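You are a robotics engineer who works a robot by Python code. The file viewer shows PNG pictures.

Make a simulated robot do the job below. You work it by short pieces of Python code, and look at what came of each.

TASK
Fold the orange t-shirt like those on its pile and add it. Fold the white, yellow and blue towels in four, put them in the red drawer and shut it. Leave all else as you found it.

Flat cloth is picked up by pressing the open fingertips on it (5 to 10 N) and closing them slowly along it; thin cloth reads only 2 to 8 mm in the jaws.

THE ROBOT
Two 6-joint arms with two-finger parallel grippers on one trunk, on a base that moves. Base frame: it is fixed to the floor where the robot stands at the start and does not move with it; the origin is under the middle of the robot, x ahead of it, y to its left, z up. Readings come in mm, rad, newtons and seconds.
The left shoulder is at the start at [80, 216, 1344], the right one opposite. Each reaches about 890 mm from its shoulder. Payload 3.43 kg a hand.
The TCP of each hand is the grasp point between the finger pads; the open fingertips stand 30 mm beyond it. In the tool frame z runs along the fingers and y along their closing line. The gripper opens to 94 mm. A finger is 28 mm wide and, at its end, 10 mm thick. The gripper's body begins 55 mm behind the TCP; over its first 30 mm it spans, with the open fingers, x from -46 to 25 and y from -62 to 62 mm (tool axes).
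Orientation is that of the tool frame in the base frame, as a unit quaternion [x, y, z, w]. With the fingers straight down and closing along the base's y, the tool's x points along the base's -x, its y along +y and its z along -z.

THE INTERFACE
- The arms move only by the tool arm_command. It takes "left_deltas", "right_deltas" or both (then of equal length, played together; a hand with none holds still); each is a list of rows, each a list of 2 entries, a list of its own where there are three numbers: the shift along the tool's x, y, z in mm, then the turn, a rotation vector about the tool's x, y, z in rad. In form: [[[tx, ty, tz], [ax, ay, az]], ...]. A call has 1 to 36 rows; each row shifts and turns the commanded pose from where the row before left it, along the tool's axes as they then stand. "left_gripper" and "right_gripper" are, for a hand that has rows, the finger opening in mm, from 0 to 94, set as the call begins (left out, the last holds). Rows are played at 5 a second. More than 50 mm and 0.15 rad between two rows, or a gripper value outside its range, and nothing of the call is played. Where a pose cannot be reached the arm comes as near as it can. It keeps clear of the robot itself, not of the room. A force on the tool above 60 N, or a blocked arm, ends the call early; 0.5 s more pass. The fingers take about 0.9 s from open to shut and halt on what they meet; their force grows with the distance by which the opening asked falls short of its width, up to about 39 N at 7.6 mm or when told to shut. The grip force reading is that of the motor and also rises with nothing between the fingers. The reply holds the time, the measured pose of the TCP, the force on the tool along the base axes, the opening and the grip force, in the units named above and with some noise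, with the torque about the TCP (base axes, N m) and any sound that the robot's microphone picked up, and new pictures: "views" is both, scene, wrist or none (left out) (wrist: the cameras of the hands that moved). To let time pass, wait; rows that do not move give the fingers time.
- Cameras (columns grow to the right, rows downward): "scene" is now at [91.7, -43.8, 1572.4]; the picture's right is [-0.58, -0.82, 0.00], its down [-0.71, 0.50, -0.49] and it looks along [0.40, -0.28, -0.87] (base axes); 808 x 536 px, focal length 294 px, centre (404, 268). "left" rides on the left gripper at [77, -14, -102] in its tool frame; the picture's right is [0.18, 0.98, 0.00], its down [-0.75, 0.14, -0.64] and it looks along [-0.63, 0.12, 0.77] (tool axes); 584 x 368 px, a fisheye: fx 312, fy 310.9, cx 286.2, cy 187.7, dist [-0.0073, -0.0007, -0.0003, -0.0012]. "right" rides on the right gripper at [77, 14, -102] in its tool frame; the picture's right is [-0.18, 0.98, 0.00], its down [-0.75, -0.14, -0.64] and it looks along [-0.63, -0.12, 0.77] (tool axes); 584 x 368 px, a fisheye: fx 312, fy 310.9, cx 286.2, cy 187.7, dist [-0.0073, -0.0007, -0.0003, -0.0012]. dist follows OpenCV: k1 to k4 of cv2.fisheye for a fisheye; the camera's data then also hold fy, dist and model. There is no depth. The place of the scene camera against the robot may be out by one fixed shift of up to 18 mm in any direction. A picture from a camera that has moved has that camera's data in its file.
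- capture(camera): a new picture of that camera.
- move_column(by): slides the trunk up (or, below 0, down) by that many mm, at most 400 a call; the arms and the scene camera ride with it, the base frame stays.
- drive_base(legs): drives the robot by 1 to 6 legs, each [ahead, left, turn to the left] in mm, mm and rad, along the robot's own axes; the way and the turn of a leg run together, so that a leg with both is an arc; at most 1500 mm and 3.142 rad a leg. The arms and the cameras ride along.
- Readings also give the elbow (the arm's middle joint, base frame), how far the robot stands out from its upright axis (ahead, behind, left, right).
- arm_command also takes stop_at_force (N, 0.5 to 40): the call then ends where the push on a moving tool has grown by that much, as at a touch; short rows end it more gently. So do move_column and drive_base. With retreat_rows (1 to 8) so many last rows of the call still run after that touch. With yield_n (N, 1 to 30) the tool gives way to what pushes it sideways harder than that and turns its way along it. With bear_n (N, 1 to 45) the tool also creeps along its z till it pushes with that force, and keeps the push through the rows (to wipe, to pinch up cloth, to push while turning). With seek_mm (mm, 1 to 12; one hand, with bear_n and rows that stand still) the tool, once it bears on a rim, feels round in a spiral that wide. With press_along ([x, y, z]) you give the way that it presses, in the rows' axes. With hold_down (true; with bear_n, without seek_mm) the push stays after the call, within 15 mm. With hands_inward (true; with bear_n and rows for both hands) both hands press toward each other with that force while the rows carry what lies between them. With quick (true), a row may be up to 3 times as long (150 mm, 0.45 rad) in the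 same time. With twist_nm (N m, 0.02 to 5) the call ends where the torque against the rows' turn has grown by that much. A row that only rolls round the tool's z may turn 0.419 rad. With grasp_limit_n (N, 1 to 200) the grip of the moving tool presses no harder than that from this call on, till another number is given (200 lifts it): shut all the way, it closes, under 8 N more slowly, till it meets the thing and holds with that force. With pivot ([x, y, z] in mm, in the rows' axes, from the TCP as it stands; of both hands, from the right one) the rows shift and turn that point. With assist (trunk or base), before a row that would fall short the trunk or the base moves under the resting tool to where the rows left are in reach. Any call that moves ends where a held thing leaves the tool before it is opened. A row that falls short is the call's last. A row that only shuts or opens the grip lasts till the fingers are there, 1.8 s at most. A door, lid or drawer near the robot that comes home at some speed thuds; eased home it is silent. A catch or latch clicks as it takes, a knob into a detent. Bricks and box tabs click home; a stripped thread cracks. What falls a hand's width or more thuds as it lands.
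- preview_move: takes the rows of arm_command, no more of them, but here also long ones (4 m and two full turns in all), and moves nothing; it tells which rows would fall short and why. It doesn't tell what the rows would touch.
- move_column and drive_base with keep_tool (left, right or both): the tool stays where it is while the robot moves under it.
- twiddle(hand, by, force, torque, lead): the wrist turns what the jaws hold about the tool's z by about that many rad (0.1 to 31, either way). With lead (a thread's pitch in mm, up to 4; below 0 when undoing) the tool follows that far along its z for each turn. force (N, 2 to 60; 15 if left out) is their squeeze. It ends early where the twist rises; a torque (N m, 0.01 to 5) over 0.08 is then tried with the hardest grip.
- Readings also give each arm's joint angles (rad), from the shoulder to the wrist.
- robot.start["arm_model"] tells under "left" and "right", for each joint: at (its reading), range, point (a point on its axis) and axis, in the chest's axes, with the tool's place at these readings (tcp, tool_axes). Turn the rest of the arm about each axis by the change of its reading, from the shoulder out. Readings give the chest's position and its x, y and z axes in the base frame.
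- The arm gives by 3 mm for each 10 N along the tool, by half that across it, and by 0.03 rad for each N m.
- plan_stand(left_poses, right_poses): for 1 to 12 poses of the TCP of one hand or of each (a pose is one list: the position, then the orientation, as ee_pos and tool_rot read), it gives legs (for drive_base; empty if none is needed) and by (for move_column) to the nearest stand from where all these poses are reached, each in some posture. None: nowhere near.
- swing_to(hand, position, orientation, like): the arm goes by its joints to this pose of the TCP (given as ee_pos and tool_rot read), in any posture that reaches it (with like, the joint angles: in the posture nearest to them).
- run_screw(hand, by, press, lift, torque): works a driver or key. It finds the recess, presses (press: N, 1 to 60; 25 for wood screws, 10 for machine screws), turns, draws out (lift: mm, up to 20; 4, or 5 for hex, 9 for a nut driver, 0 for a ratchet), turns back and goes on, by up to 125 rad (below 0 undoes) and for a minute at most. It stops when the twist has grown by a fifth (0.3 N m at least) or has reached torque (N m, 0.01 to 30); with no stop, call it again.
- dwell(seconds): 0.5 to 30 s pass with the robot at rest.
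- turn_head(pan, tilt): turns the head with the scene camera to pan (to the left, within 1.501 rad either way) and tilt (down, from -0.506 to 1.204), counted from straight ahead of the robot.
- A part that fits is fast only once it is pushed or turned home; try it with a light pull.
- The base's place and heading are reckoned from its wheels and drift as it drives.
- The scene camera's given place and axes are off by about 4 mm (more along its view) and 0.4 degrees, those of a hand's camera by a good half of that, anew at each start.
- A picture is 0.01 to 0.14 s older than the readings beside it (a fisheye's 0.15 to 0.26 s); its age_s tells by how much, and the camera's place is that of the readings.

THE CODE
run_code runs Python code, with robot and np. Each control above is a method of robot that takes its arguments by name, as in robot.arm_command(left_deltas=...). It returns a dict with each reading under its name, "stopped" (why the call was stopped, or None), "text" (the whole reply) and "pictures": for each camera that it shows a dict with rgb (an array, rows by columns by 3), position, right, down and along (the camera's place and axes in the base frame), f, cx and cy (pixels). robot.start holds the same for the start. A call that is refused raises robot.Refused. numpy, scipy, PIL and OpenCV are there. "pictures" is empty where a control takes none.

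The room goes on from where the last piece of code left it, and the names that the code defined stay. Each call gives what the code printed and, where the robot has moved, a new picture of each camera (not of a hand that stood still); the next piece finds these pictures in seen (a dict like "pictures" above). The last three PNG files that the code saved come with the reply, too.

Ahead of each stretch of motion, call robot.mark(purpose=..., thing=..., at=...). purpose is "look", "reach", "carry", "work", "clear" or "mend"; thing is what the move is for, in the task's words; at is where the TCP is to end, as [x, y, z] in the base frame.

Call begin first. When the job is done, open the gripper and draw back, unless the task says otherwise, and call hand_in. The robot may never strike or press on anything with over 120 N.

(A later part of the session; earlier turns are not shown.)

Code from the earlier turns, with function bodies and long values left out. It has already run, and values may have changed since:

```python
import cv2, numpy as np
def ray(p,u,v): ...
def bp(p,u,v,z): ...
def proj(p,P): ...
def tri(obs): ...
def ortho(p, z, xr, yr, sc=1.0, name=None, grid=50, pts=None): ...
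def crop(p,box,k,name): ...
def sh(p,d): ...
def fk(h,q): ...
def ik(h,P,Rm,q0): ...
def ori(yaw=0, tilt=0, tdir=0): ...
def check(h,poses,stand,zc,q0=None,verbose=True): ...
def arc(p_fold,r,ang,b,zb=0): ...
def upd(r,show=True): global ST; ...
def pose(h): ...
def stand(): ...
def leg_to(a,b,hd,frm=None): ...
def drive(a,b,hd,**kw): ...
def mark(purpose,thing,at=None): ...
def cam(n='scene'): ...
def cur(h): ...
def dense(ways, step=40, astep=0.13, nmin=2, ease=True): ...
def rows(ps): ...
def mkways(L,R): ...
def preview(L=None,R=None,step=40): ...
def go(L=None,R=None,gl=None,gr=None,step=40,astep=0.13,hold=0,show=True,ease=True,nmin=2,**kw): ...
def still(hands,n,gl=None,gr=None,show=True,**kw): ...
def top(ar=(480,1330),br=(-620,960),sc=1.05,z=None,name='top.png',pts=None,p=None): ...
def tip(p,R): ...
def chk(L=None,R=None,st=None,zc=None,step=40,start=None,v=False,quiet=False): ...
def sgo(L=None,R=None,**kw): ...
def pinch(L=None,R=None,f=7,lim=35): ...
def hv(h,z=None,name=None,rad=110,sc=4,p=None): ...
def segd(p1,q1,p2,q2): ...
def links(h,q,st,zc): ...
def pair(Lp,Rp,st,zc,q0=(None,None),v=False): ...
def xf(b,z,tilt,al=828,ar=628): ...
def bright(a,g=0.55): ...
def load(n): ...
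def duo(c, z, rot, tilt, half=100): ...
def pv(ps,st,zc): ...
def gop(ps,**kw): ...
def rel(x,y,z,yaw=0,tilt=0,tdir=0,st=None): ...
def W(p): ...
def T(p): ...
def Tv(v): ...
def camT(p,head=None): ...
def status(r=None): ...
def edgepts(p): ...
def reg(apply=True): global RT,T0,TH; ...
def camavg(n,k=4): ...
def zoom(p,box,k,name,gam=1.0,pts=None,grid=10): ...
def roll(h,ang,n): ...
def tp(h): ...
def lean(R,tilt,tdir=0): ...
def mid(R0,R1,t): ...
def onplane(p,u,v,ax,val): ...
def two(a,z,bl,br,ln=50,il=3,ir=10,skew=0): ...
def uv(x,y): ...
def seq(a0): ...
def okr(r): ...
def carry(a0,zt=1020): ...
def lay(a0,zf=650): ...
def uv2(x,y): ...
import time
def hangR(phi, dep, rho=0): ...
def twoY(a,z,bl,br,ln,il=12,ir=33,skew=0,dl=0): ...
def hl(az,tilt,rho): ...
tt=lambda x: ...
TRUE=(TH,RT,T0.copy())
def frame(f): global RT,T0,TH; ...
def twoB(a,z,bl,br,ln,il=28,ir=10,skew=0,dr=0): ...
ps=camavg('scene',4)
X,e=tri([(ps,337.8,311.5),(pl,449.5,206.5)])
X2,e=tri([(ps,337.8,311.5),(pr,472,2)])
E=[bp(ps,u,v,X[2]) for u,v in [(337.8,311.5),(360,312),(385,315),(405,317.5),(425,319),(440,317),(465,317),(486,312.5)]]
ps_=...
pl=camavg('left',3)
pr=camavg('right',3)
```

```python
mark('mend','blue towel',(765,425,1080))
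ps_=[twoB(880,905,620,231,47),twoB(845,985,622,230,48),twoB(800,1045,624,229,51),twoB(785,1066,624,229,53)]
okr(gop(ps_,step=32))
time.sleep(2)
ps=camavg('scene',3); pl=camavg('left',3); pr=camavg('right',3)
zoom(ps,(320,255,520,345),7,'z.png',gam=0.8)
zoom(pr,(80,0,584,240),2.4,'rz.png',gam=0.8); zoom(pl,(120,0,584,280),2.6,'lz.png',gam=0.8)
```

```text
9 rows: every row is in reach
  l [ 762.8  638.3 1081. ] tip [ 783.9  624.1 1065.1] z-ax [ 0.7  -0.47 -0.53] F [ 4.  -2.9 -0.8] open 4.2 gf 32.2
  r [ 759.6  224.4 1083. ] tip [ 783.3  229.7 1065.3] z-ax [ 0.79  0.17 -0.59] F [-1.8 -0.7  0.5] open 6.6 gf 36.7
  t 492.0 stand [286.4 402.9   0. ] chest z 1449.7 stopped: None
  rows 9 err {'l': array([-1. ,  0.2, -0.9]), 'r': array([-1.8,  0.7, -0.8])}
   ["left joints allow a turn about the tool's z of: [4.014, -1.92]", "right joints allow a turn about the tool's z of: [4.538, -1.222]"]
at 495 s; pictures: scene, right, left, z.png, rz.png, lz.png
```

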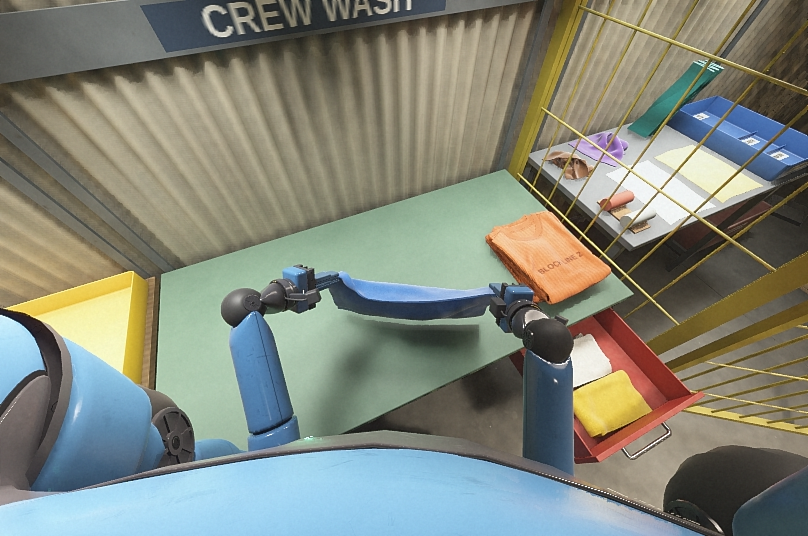

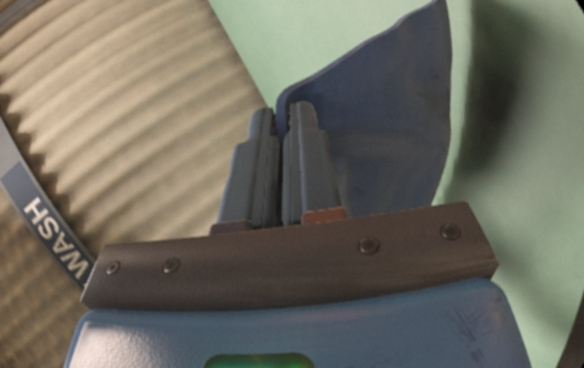

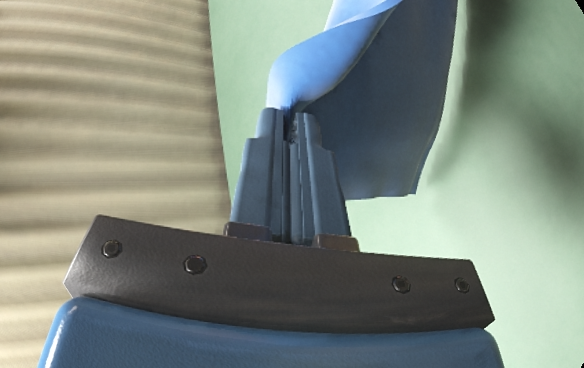

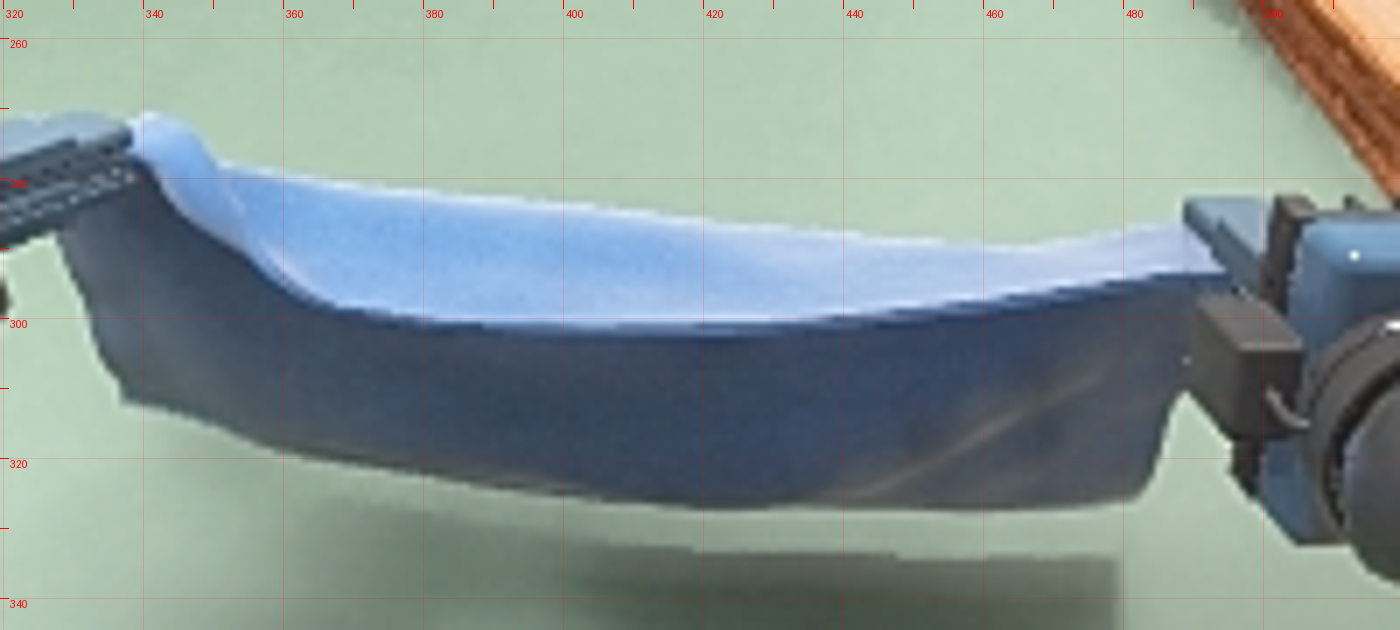

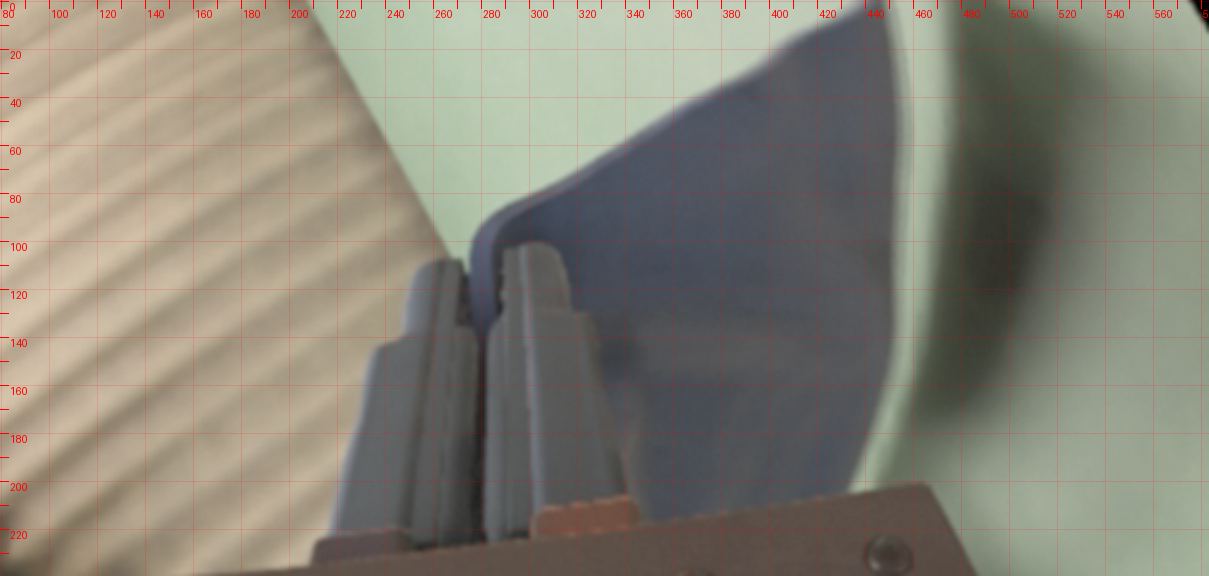

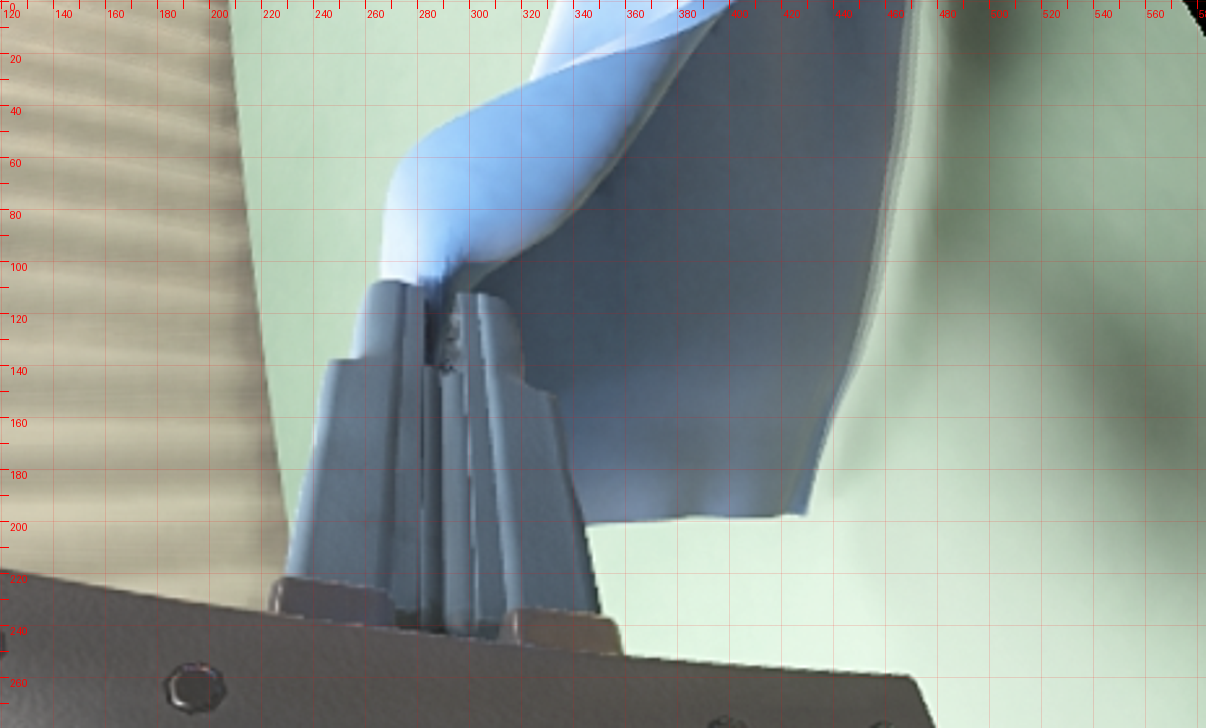

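```python
for z in (830,845,860,880):
    E=[bp(ps,u,v,z) for u,v in [(337,311.7),(348,315),(360,319.5),(385,323),(405,326),(422,327.3),(440,327),(462,327.7),(482.7,325.3)]]
    print(z,'len %.0f'%sum(np.linalg.norm(E[i+1]-E[i]) for i in range(len(E)-1)),np.round(E)[[0,2,5,8],:2].tolist())
print(tri([(ps,337,311.7),(pl,429.5,197.5)]))
print('shadow',[bp(ps,*q,802).round() for q in [(479,334.5),(440,333.5),(400,331)]])
print('shadow R cam',[bp(pr,*q,802).round() for q in [(460,175),(470,100),(476,30)]])
ps=camavg('scene',3); zoom(ps,(440,290,510,345),16,'z.png',gam=0.6)
```

```text
830 len 466 [[793.0, 676.0], [773.0, 598.0], [766.0, 402.0], [790.0, 215.0]]
845 len 458 [[786.0, 672.0], [766.0, 595.0], [759.0, 403.0], [783.0, 219.0]]
860 len 449 [[779.0, 667.0], [759.0, 592.0], [752.0, 403.0], [776.0, 223.0]]
880 len 438 [[769.0, 661.0], [750.0, 588.0], [743.0, 404.0], [766.0, 227.0]]
(array([775.2, 662.6, 871.1]), [2.4022151288835984, 2.4022151288837974])
shadow [array([771., 222., 802.]), array([763., 344., 802.]), array([759., 470., 802.])]
shadow R cam [array([774., 472., 802.]), array([788., 346., 802.]), array([796., 256., 802.])]
at 498 s; pictures: z.png
```

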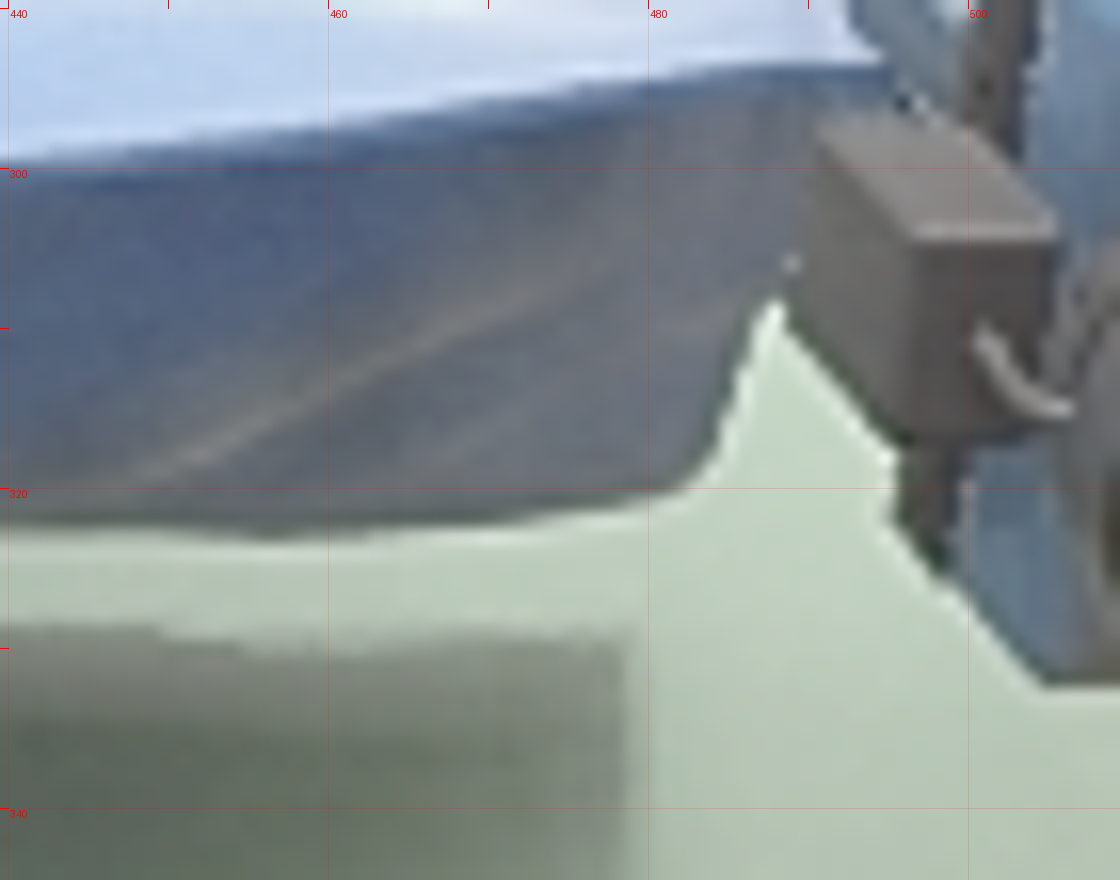

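```python
mark('work','blue towel',(885,425,868))
ps_=[twoB(792,1036,624,229,51),twoB(818,1009,624,229,49),twoB(868,992,624,229,46),twoB(918,958,624,229,44),twoB(952,912,624,229,43),twoB(938,874,624,229,46),twoB(908,852,624,229,49)]
okr(gop(ps_,step=26))
p=top(ar=(700,1070),br=(120,740),sc=2,z=806)
pl=camavg('left',3); pr=camavg('right',3)
```

```text
14 rows: every row is in reach
  l [888.6 638.1 869.9] tip [908.6 624.1 852.5] z-ax [ 0.67 -0.47 -0.58] F [ 1.7 -1.2 -0.2] open 4.2 gf 32.3
  r [886.1 223.5 871.8] tip [908.5 228.6 852.4] z-ax [ 0.74  0.17 -0.65] F [ 0.9 -0.5 -0.9] open 6.6 gf 37.0
  t 501.5 stand [286.4 402.9   0. ] chest z 1449.8 stopped: None
  rows 14 err {'l': array([0.6, 0. , 0.5]), 'r': array([ 0.4, -0.3,  0.4])}
   ["left joints allow a turn about the tool's z of: [3.491, -2.443]", "right joints allow a turn about the tool's z of: [4.712, -1.047]"]
at 502 s; pictures: scene, right, left, top.png
```

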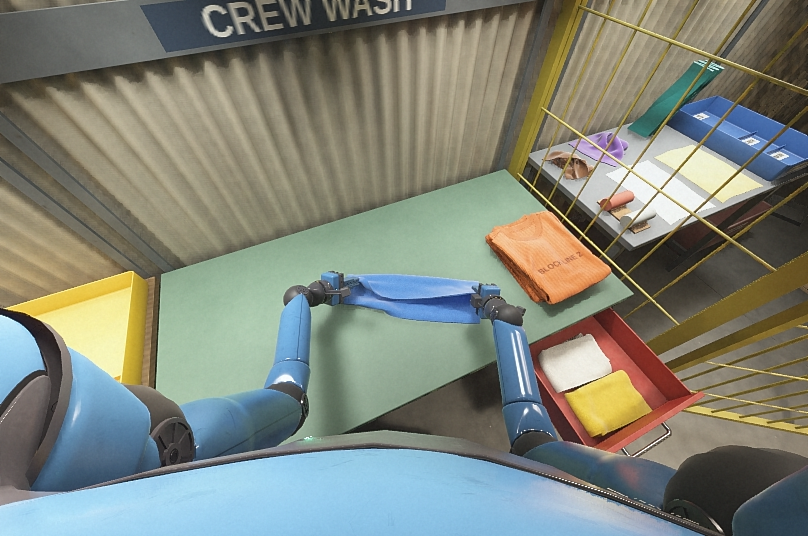

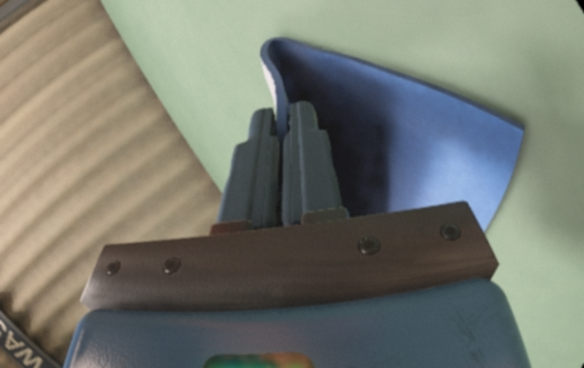

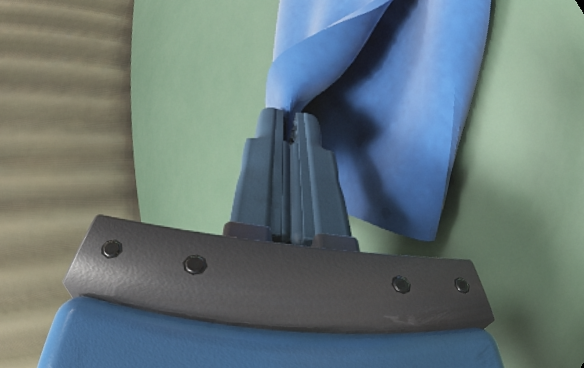

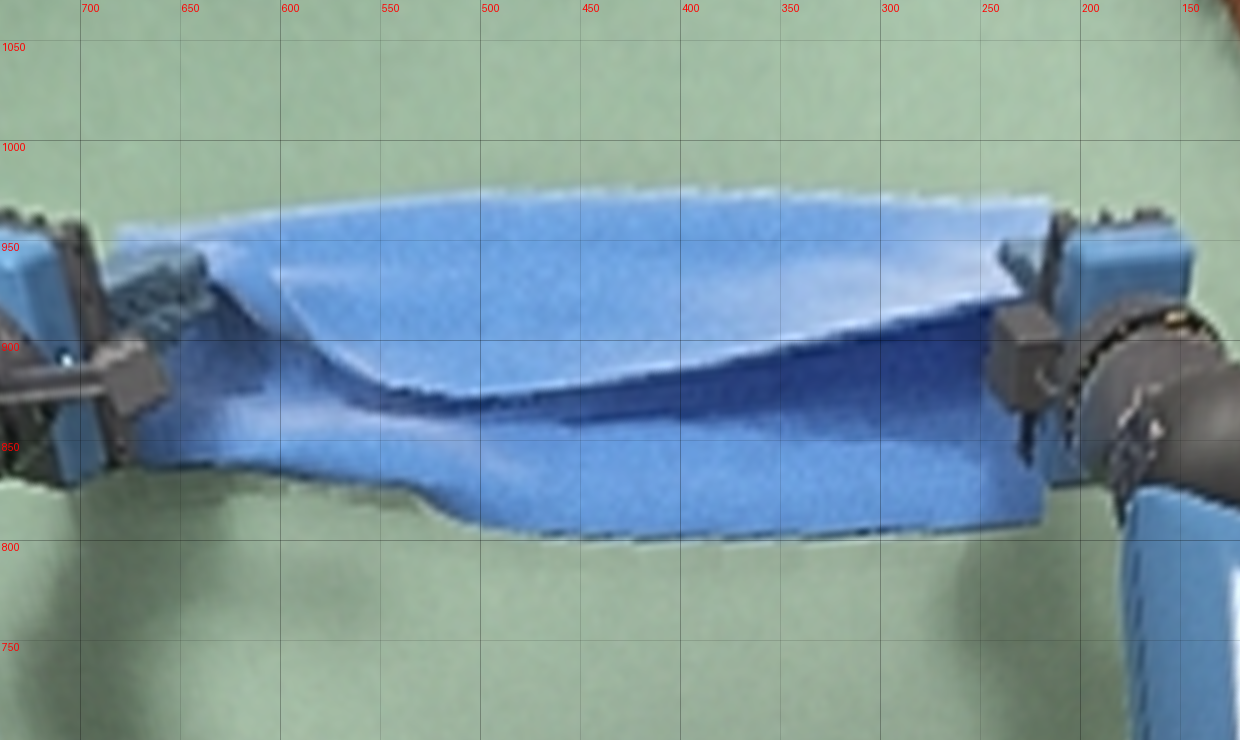

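```python
mark('mend','blue towel',(925,425,1025))
ps_=[twoB(905,925,624,229,46),twoB(915,985,624,229,46),twoB(945,1008,624,229,46)]
okr(gop(ps_,step=28))
ps=camavg('scene',3); pl=camavg('left',3); pr=camavg('right',3)
zoom(ps,(320,230,520,330),7,'z.png',gam=0.7)
zoom(pl,(220,0,584,300),3,'lz.png',gam=0.7)
```

```text
8 rows: every row is in reach
  l [ 925.   638.2 1026.4] tip [ 944.2  624.2 1008.1] z-ax [ 0.64 -0.47 -0.61] F [ 2.8 -1.1 -1.3] open 4.2 gf 31.8
  r [ 923.1  223.3 1028.3] tip [ 944.4  228.6 1007.8] z-ax [ 0.71  0.18 -0.68] F [ 1.  -1.4 -0.1] open 6.6 gf 37.1
  t 504.7 stand [286.4 402.9   0. ] chest z 1449.8 stopped: None
  rows 8 err {'l': array([-1. ,  0.2, -0. ]), 'r': array([-0.6, -0.5, -0.2])}
   ["left joints allow a turn about the tool's z of: [4.014, -1.92]", "right joints allow a turn about the tool's z of: [4.538, -1.222]"]
at 505 s; pictures: scene, right, left, z.png, lz.png
```

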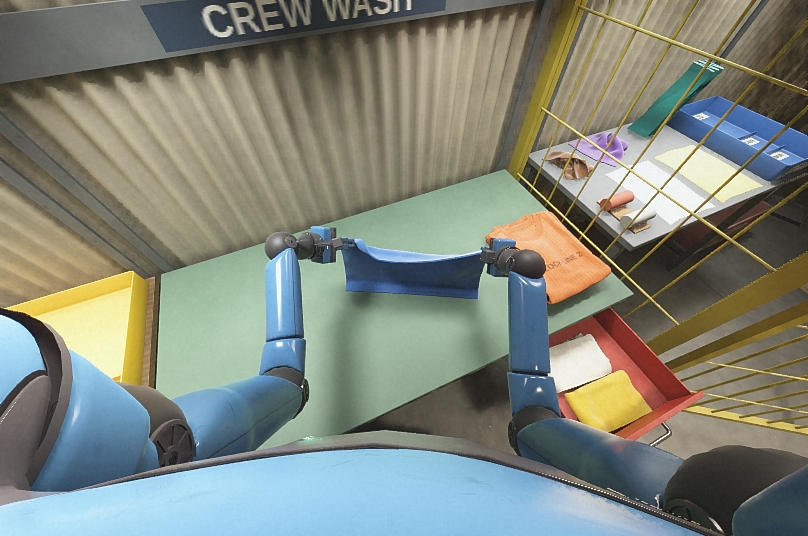

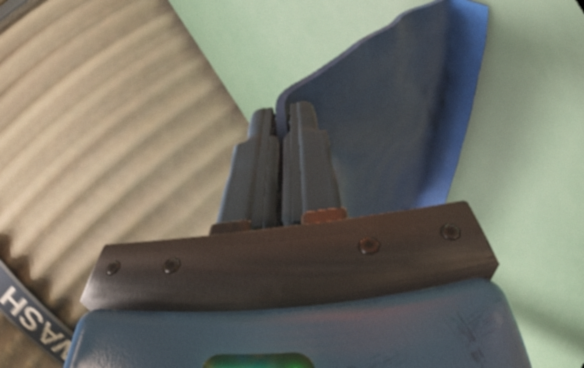

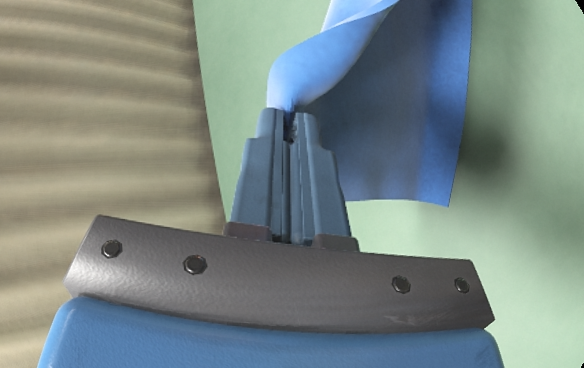

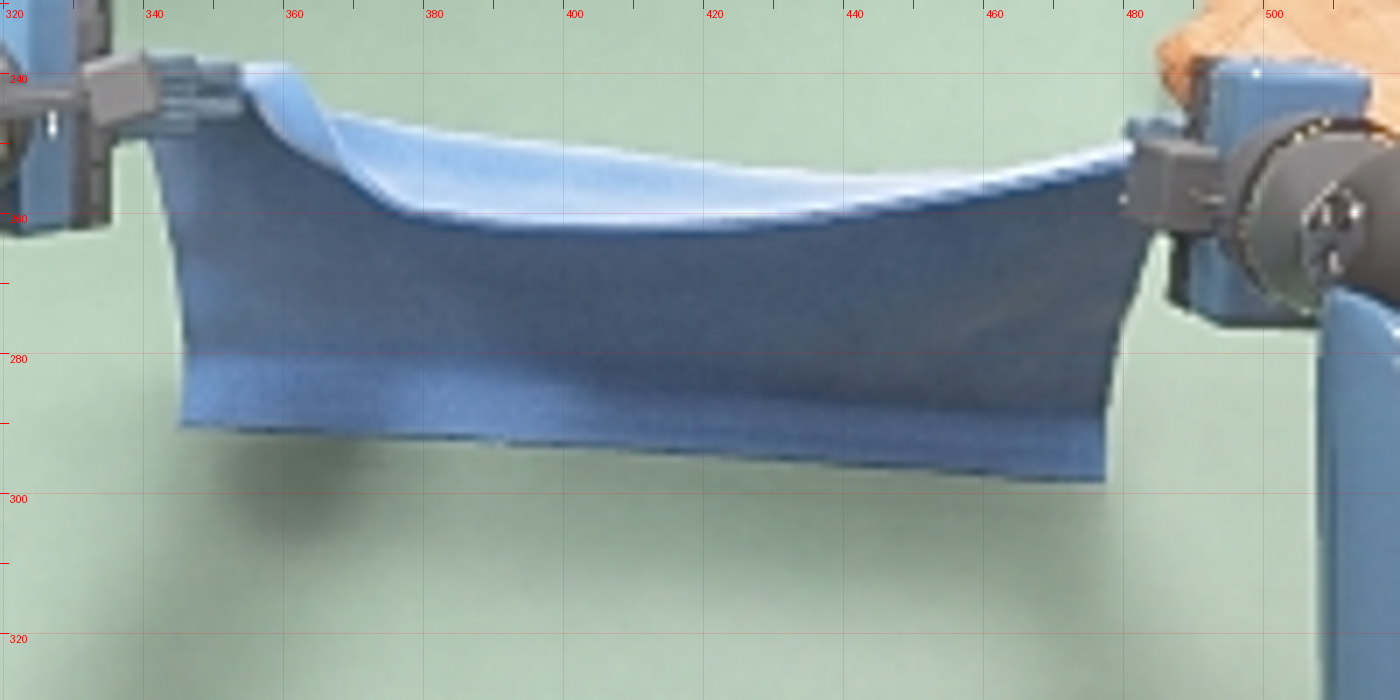

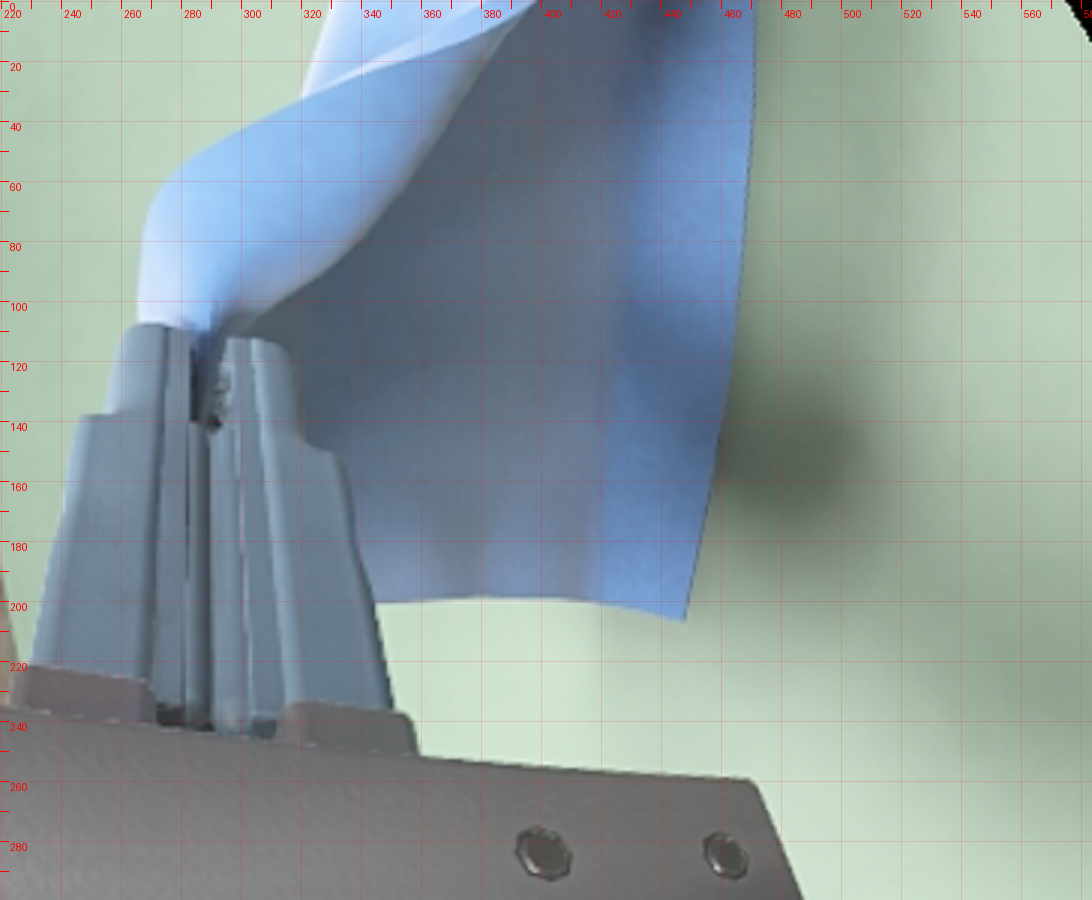

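```python
eL=bp(pl,448,206.5,807); eR=bp(pr,489,8,807)
print(bp(ps,345.5,290.5,806),bp(ps,477.3,298.5,806),eL,eR)
e0=(eL[0]+eR[0])/2
mark('work','blue towel',(e0+80,425,868))
ps_=[twoB(e0+92,975,624,229,45),twoB(e0+122,940,624,229,46),twoB(e0+138,905,624,229,48),twoB(e0+125,872,624,229,48),twoB(e0+100,852,624,229,49)]
o=pv(ps_,stand(),1450)
okr(gop(ps_,step=26))
p=top(ar=(760,1130),br=(120,740),sc=2,z=806)
pl=camavg('left',3); pr=camavg('right',3)
```

```text
[887.2 673.  806. ] [899.  221.8 806. ] [894.4 666.  807. ] [901.3 208.1 807. ]
 err 0 0 clear 315 [ 0.24  0.39  1.28  0.73 -1.12  0.99] [-0.    0.3   1.47  0.21 -0.99 -1.69] elb [ 532.  659. 1129.] [ 507.  188. 1114.]
 err 0 0 clear 315 [ 0.23  0.49  0.99  0.81 -0.97  0.84] [-0.    0.38  1.22  0.24 -0.82 -1.74] elb [ 565.  664. 1148.] [ 535.  188. 1127.]
 err 0 0 clear 315 [ 0.22  0.6   0.67  0.97 -0.81  0.59] [-0.    0.44  1.    0.3  -0.62 -1.82] elb [ 596.  670. 1172.] [ 554.  188. 1138.]
 err 0 0 clear 315 [ 0.23  0.63  0.5   1.1  -0.75  0.42] [-0.    0.43  0.91  0.35 -0.53 -1.87] elb [ 604.  673. 1180.] [ 550.  188. 1136.]
 err 0 0 clear 315 [ 0.24  0.54  0.58  1.13 -0.75  0.38] [-0.    0.35  0.95  0.38 -0.48 -1.91] elb [ 578.  670. 1159.] [ 526.  188. 1123.]
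10 rows: every row is in reach
  l [977.  638.1 869.1] tip [996.9 624.1 851.6] z-ax [ 0.66 -0.47 -0.58] F [ 1.8 -1.  -0.9] open 4.2 gf 32.0
  r [975.5 223.1 871.6] tip [997.7 228.2 852.1] z-ax [ 0.74  0.17 -0.65] F [-0.8 -1.9 -0.2] open 6.6 gf 37.1
  t 508.6 stand [286.4 402.9   0. ] chest z 1449.8 stopped: None
  rows 10 err {'l': array([-0.8,  0.1, -0.3]), 'r': array([-0.1, -0.7,  0.2])}
   ["left joints allow a turn about the tool's z of: [3.316, -2.618]", "right joints allow a turn about the tool's z of: [4.887, -1.047]"]
at 510 s; pictures: scene, right, left, top.png
```

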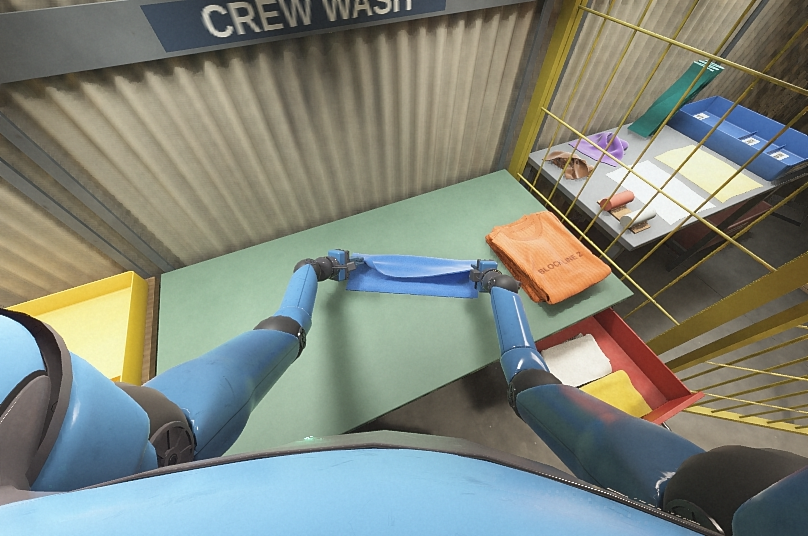

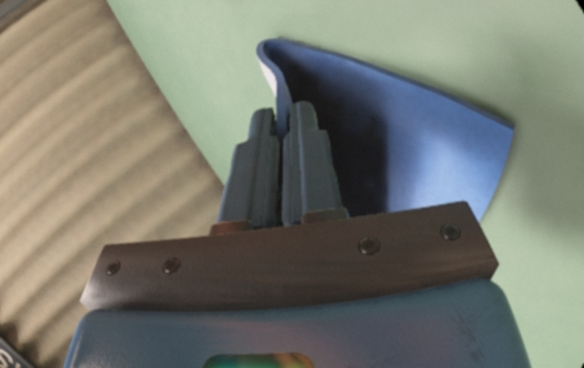

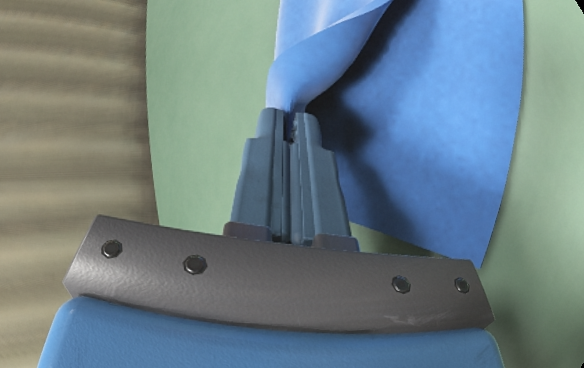

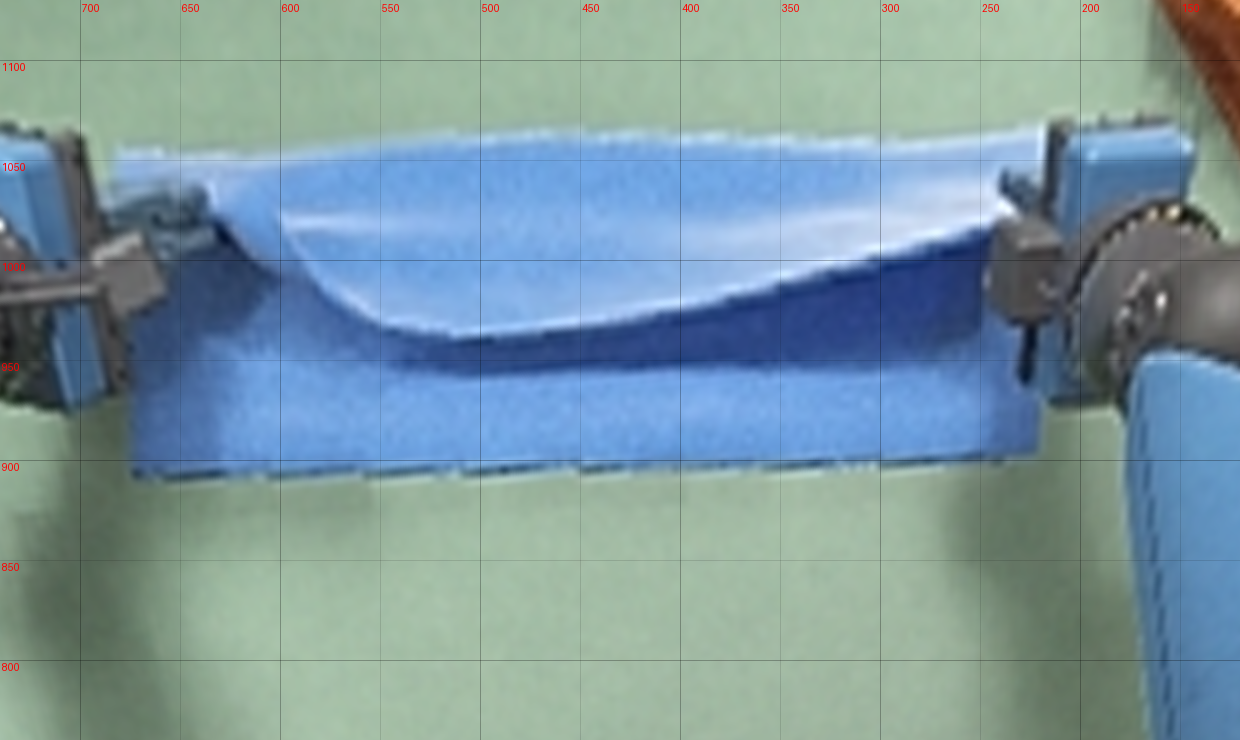

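```python
eR=bp(pr,514,128,807); eL=bp(pl,481,267,807); print(eL,eR,bp(pl,500,205,807),bp(pr,495,195,807))
aL=eL[0]+48; aR=eR[0]+50; am=(aL+aR)/2; sk=(aL-aR)/2
ps_=[twoB(am+22,850,625,229,49,skew=sk*.6),twoB(am+4,842,626,230,49,skew=sk,dr=3),twoB(am,828,626,230,49,skew=sk,dr=6)]
okr(gop(ps_,step=20))
p=top(ar=(760,1130),br=(120,740),sc=2,z=810)
```

```text
[897.6 665.3 807. ] [906.6 205.7 807. ] [897.8 633.7 807. ] [902.4 245.2 807. ]
5 rows: every row is in reach
  l [925.9 639.9 845.1] tip [945.8 625.9 827.6] z-ax [ 0.66 -0.47 -0.58] F [ 1.2 -2.7  1. ] open 4.2 gf 32.3
  r [932.3 224.4 844.3] tip [956.6 229.8 827.5] z-ax [ 0.81  0.18 -0.56] F [1.2 0.  2.1] open 6.6 gf 36.8
  t 514.4 stand [286.5 402.9   0. ] chest z 1449.8 stopped: None
  rows 5 err {'l': array([ 0.3, -0.2, -0.3]), 'r': array([-0.1, -0.4, -0.6])}
   ["left joints allow a turn about the tool's z of: [3.316, -2.618]", "right joints allow a turn about the tool's z of: [5.061, -0.873]"]
at 514 s; pictures: scene, right, left, top.png
```

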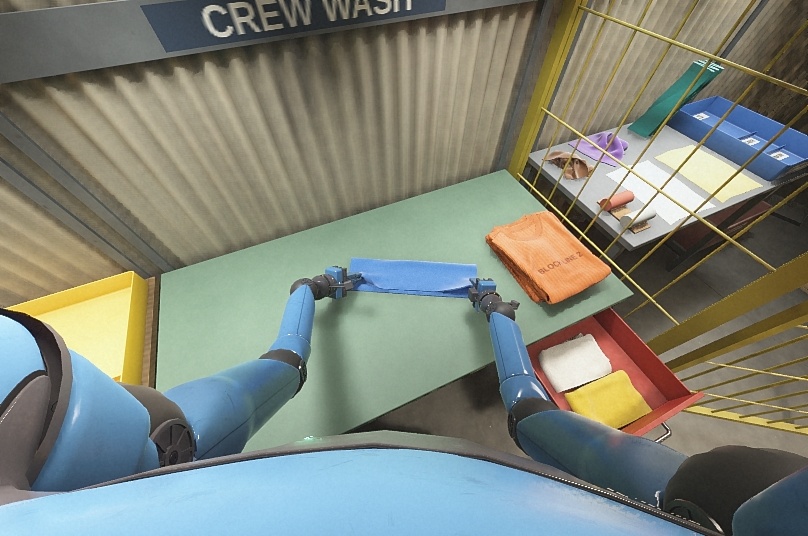

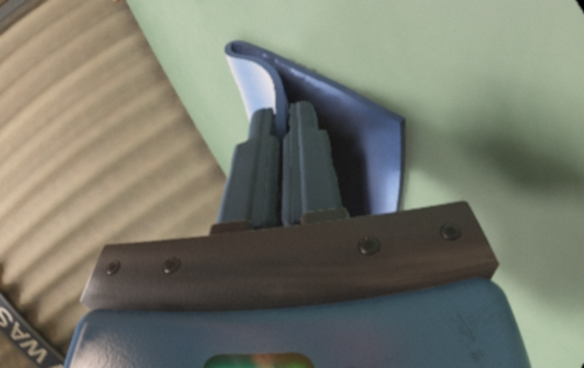

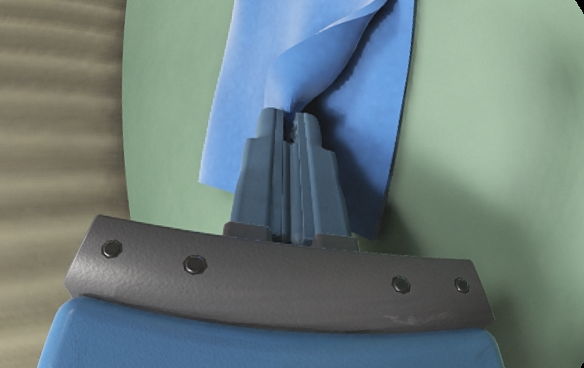

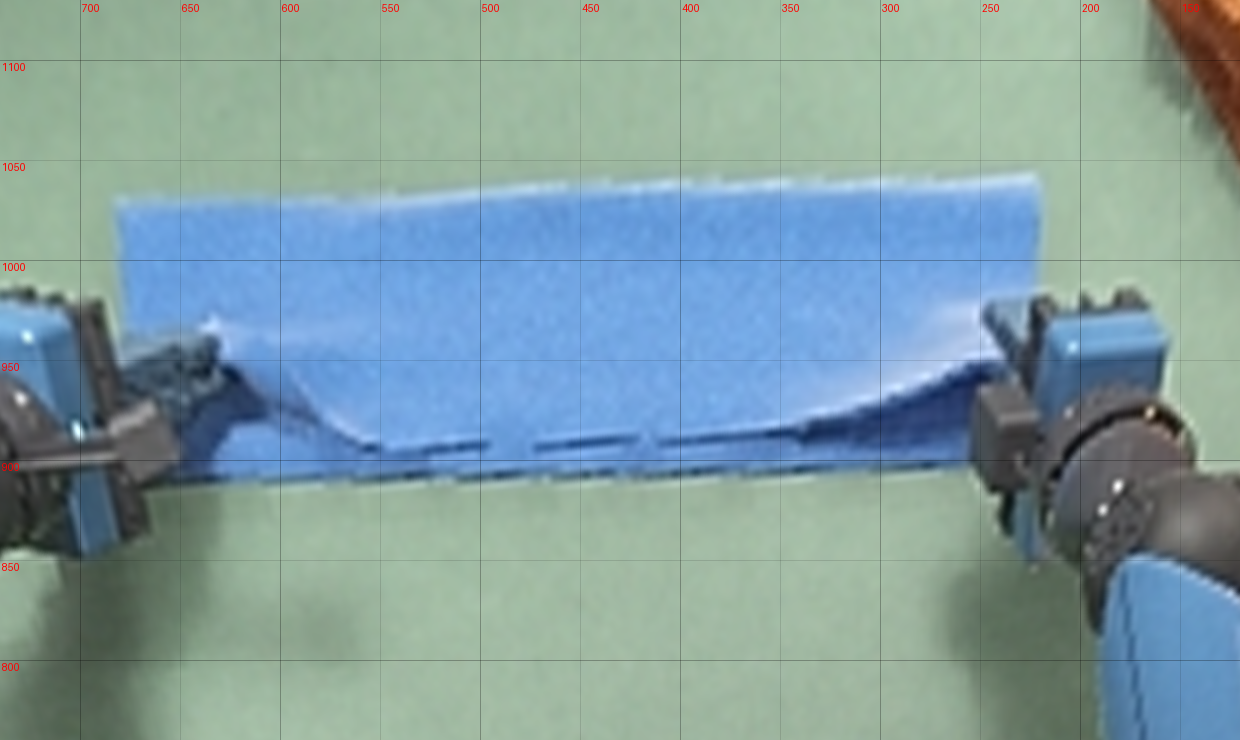

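```python
Lq,Rq=twoB(am-10,827,626,229,49,skew=sk,dr=6)
okr(gop([(Lq,Rq)],step=12,show=False))
mark('clear','blue towel',(850,425,900))
still(['left','right'],1,gl=20,gr=18,show=False)
tl=tt(Lq); tr=tt(Rq)
out=[(tip(tl+[-36,28,4],Lq[1]),tip(tr+[-50,-10,4],Rq[1])),(tip(tl+[-62,62,45],lean(ori(82,22,-90),42)),tip(tr+[-72,-25,50],lean(ori(78,8,90),42))),(tip(tl+[-90,90,95],lean(ori(65,12,-90),32)),tip(tr+[-95,-30,105],lean(ori(55,4,90),26)))]
okr(gop(out,step=30))
p=top(ar=(760,1130),br=(120,740),sc=2,z=810,p=camavg('scene',4))
```

```text
2 rows: every row is in reach
10 rows: every row is in reach
  l [829.9 723.4 946.3] tip [845.5 717.  921.5] z-ax [ 0.52 -0.21 -0.83] F [ 1.  -1.8 -1.2] open 20.2 gf 0.0
  r [838.7 198.1 957.9] tip [851.8 200.1 931. ] z-ax [ 0.44  0.07 -0.9 ] F [-2.5 -1.4 -1.4] open 17.6 gf 0.0
  t 522.9 stand [286.4 402.9   0. ] chest z 1449.8 stopped: None
  rows 10 err {'l': array([-0.2,  1.2, -0.6]), 'r': array([ 0.2,  1.2, -1. ])}
   ["left joints allow a turn about the tool's z of: [3.665, -2.269]", "right joints allow a turn about the tool's z of: [3.84, -1.92]"]
at 523 s; pictures: scene, right, left, top.png
```

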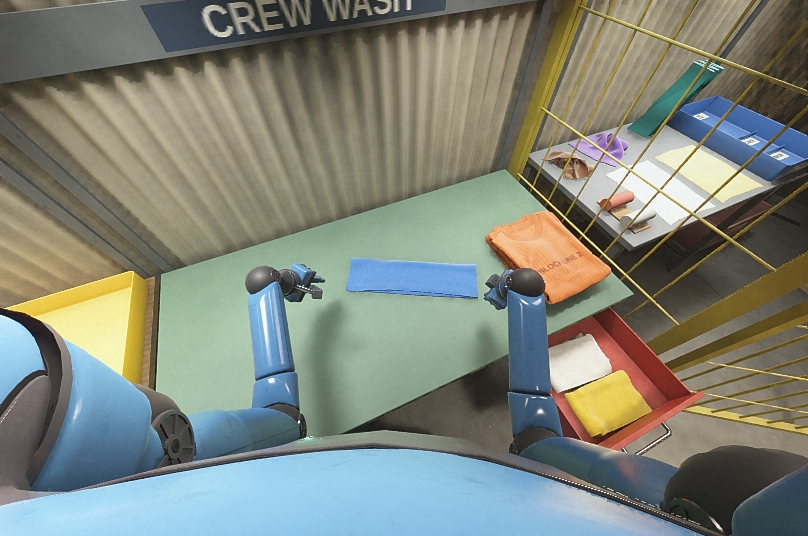

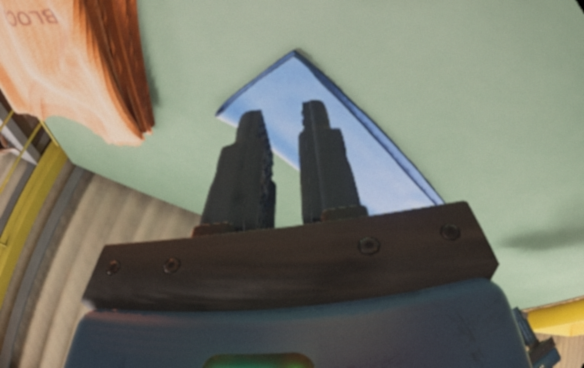

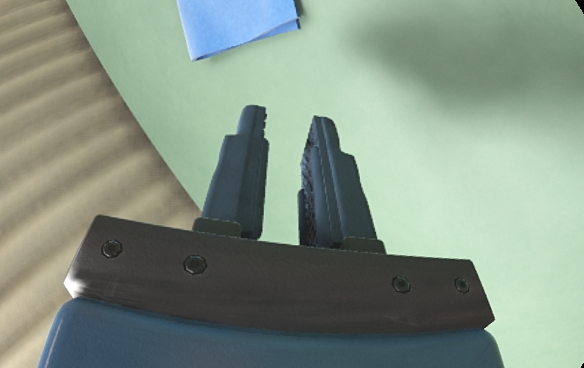

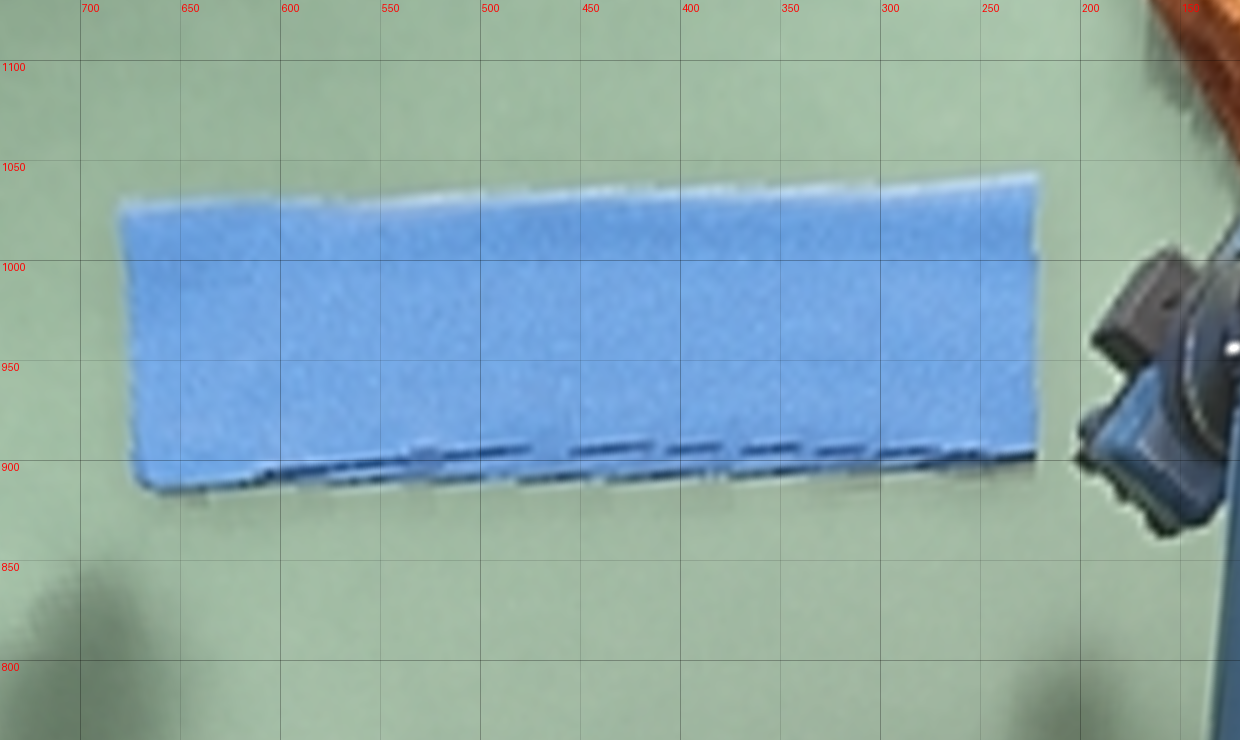

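```python
cw=W([970,437,810]); frame(TRUE); cb=T(cw); print('centre',cb)
mark('reach','blue towel',(cb[0],cb[1],838))
drive(290,402,2)
reg(); print(stand())
p=top(ar=(650,1150),br=(-250,450),sc=1.8,z=810,p=camavg('scene',4))
pr=camavg('right',3); ortho(pr,810,(650,1150),(-250,450),1.8,'ro.png')
```

```text
centre [896.9  93.6 810. ]
  l [829.6 725.4 946.3] tip [845.3 719.2 921.5] z-ax [ 0.52 -0.21 -0.83] F [ 1.   0.2 -1.4] open 20.2 gf 0.0
  r [843.4 200.2 957.9] tip [856.5 202.3 931. ] z-ax [ 0.44  0.07 -0.9 ] F [-1.5 -2.7 -0.5] open 17.6 gf 0.0
  t 525.1 stand [290.7 401.1   0.5] chest z 1449.8 stopped: None
reg 100 shift [-0.9 12.8] deg 0.96 resid {(1, -562): -9.0, (1, 920): 8.7, (0, 528): -0.0, (0, 1288): -0.2}
[289.9 405.3   1.4]
at 525 s; pictures: scene, right, left, top.png, ro.png
```

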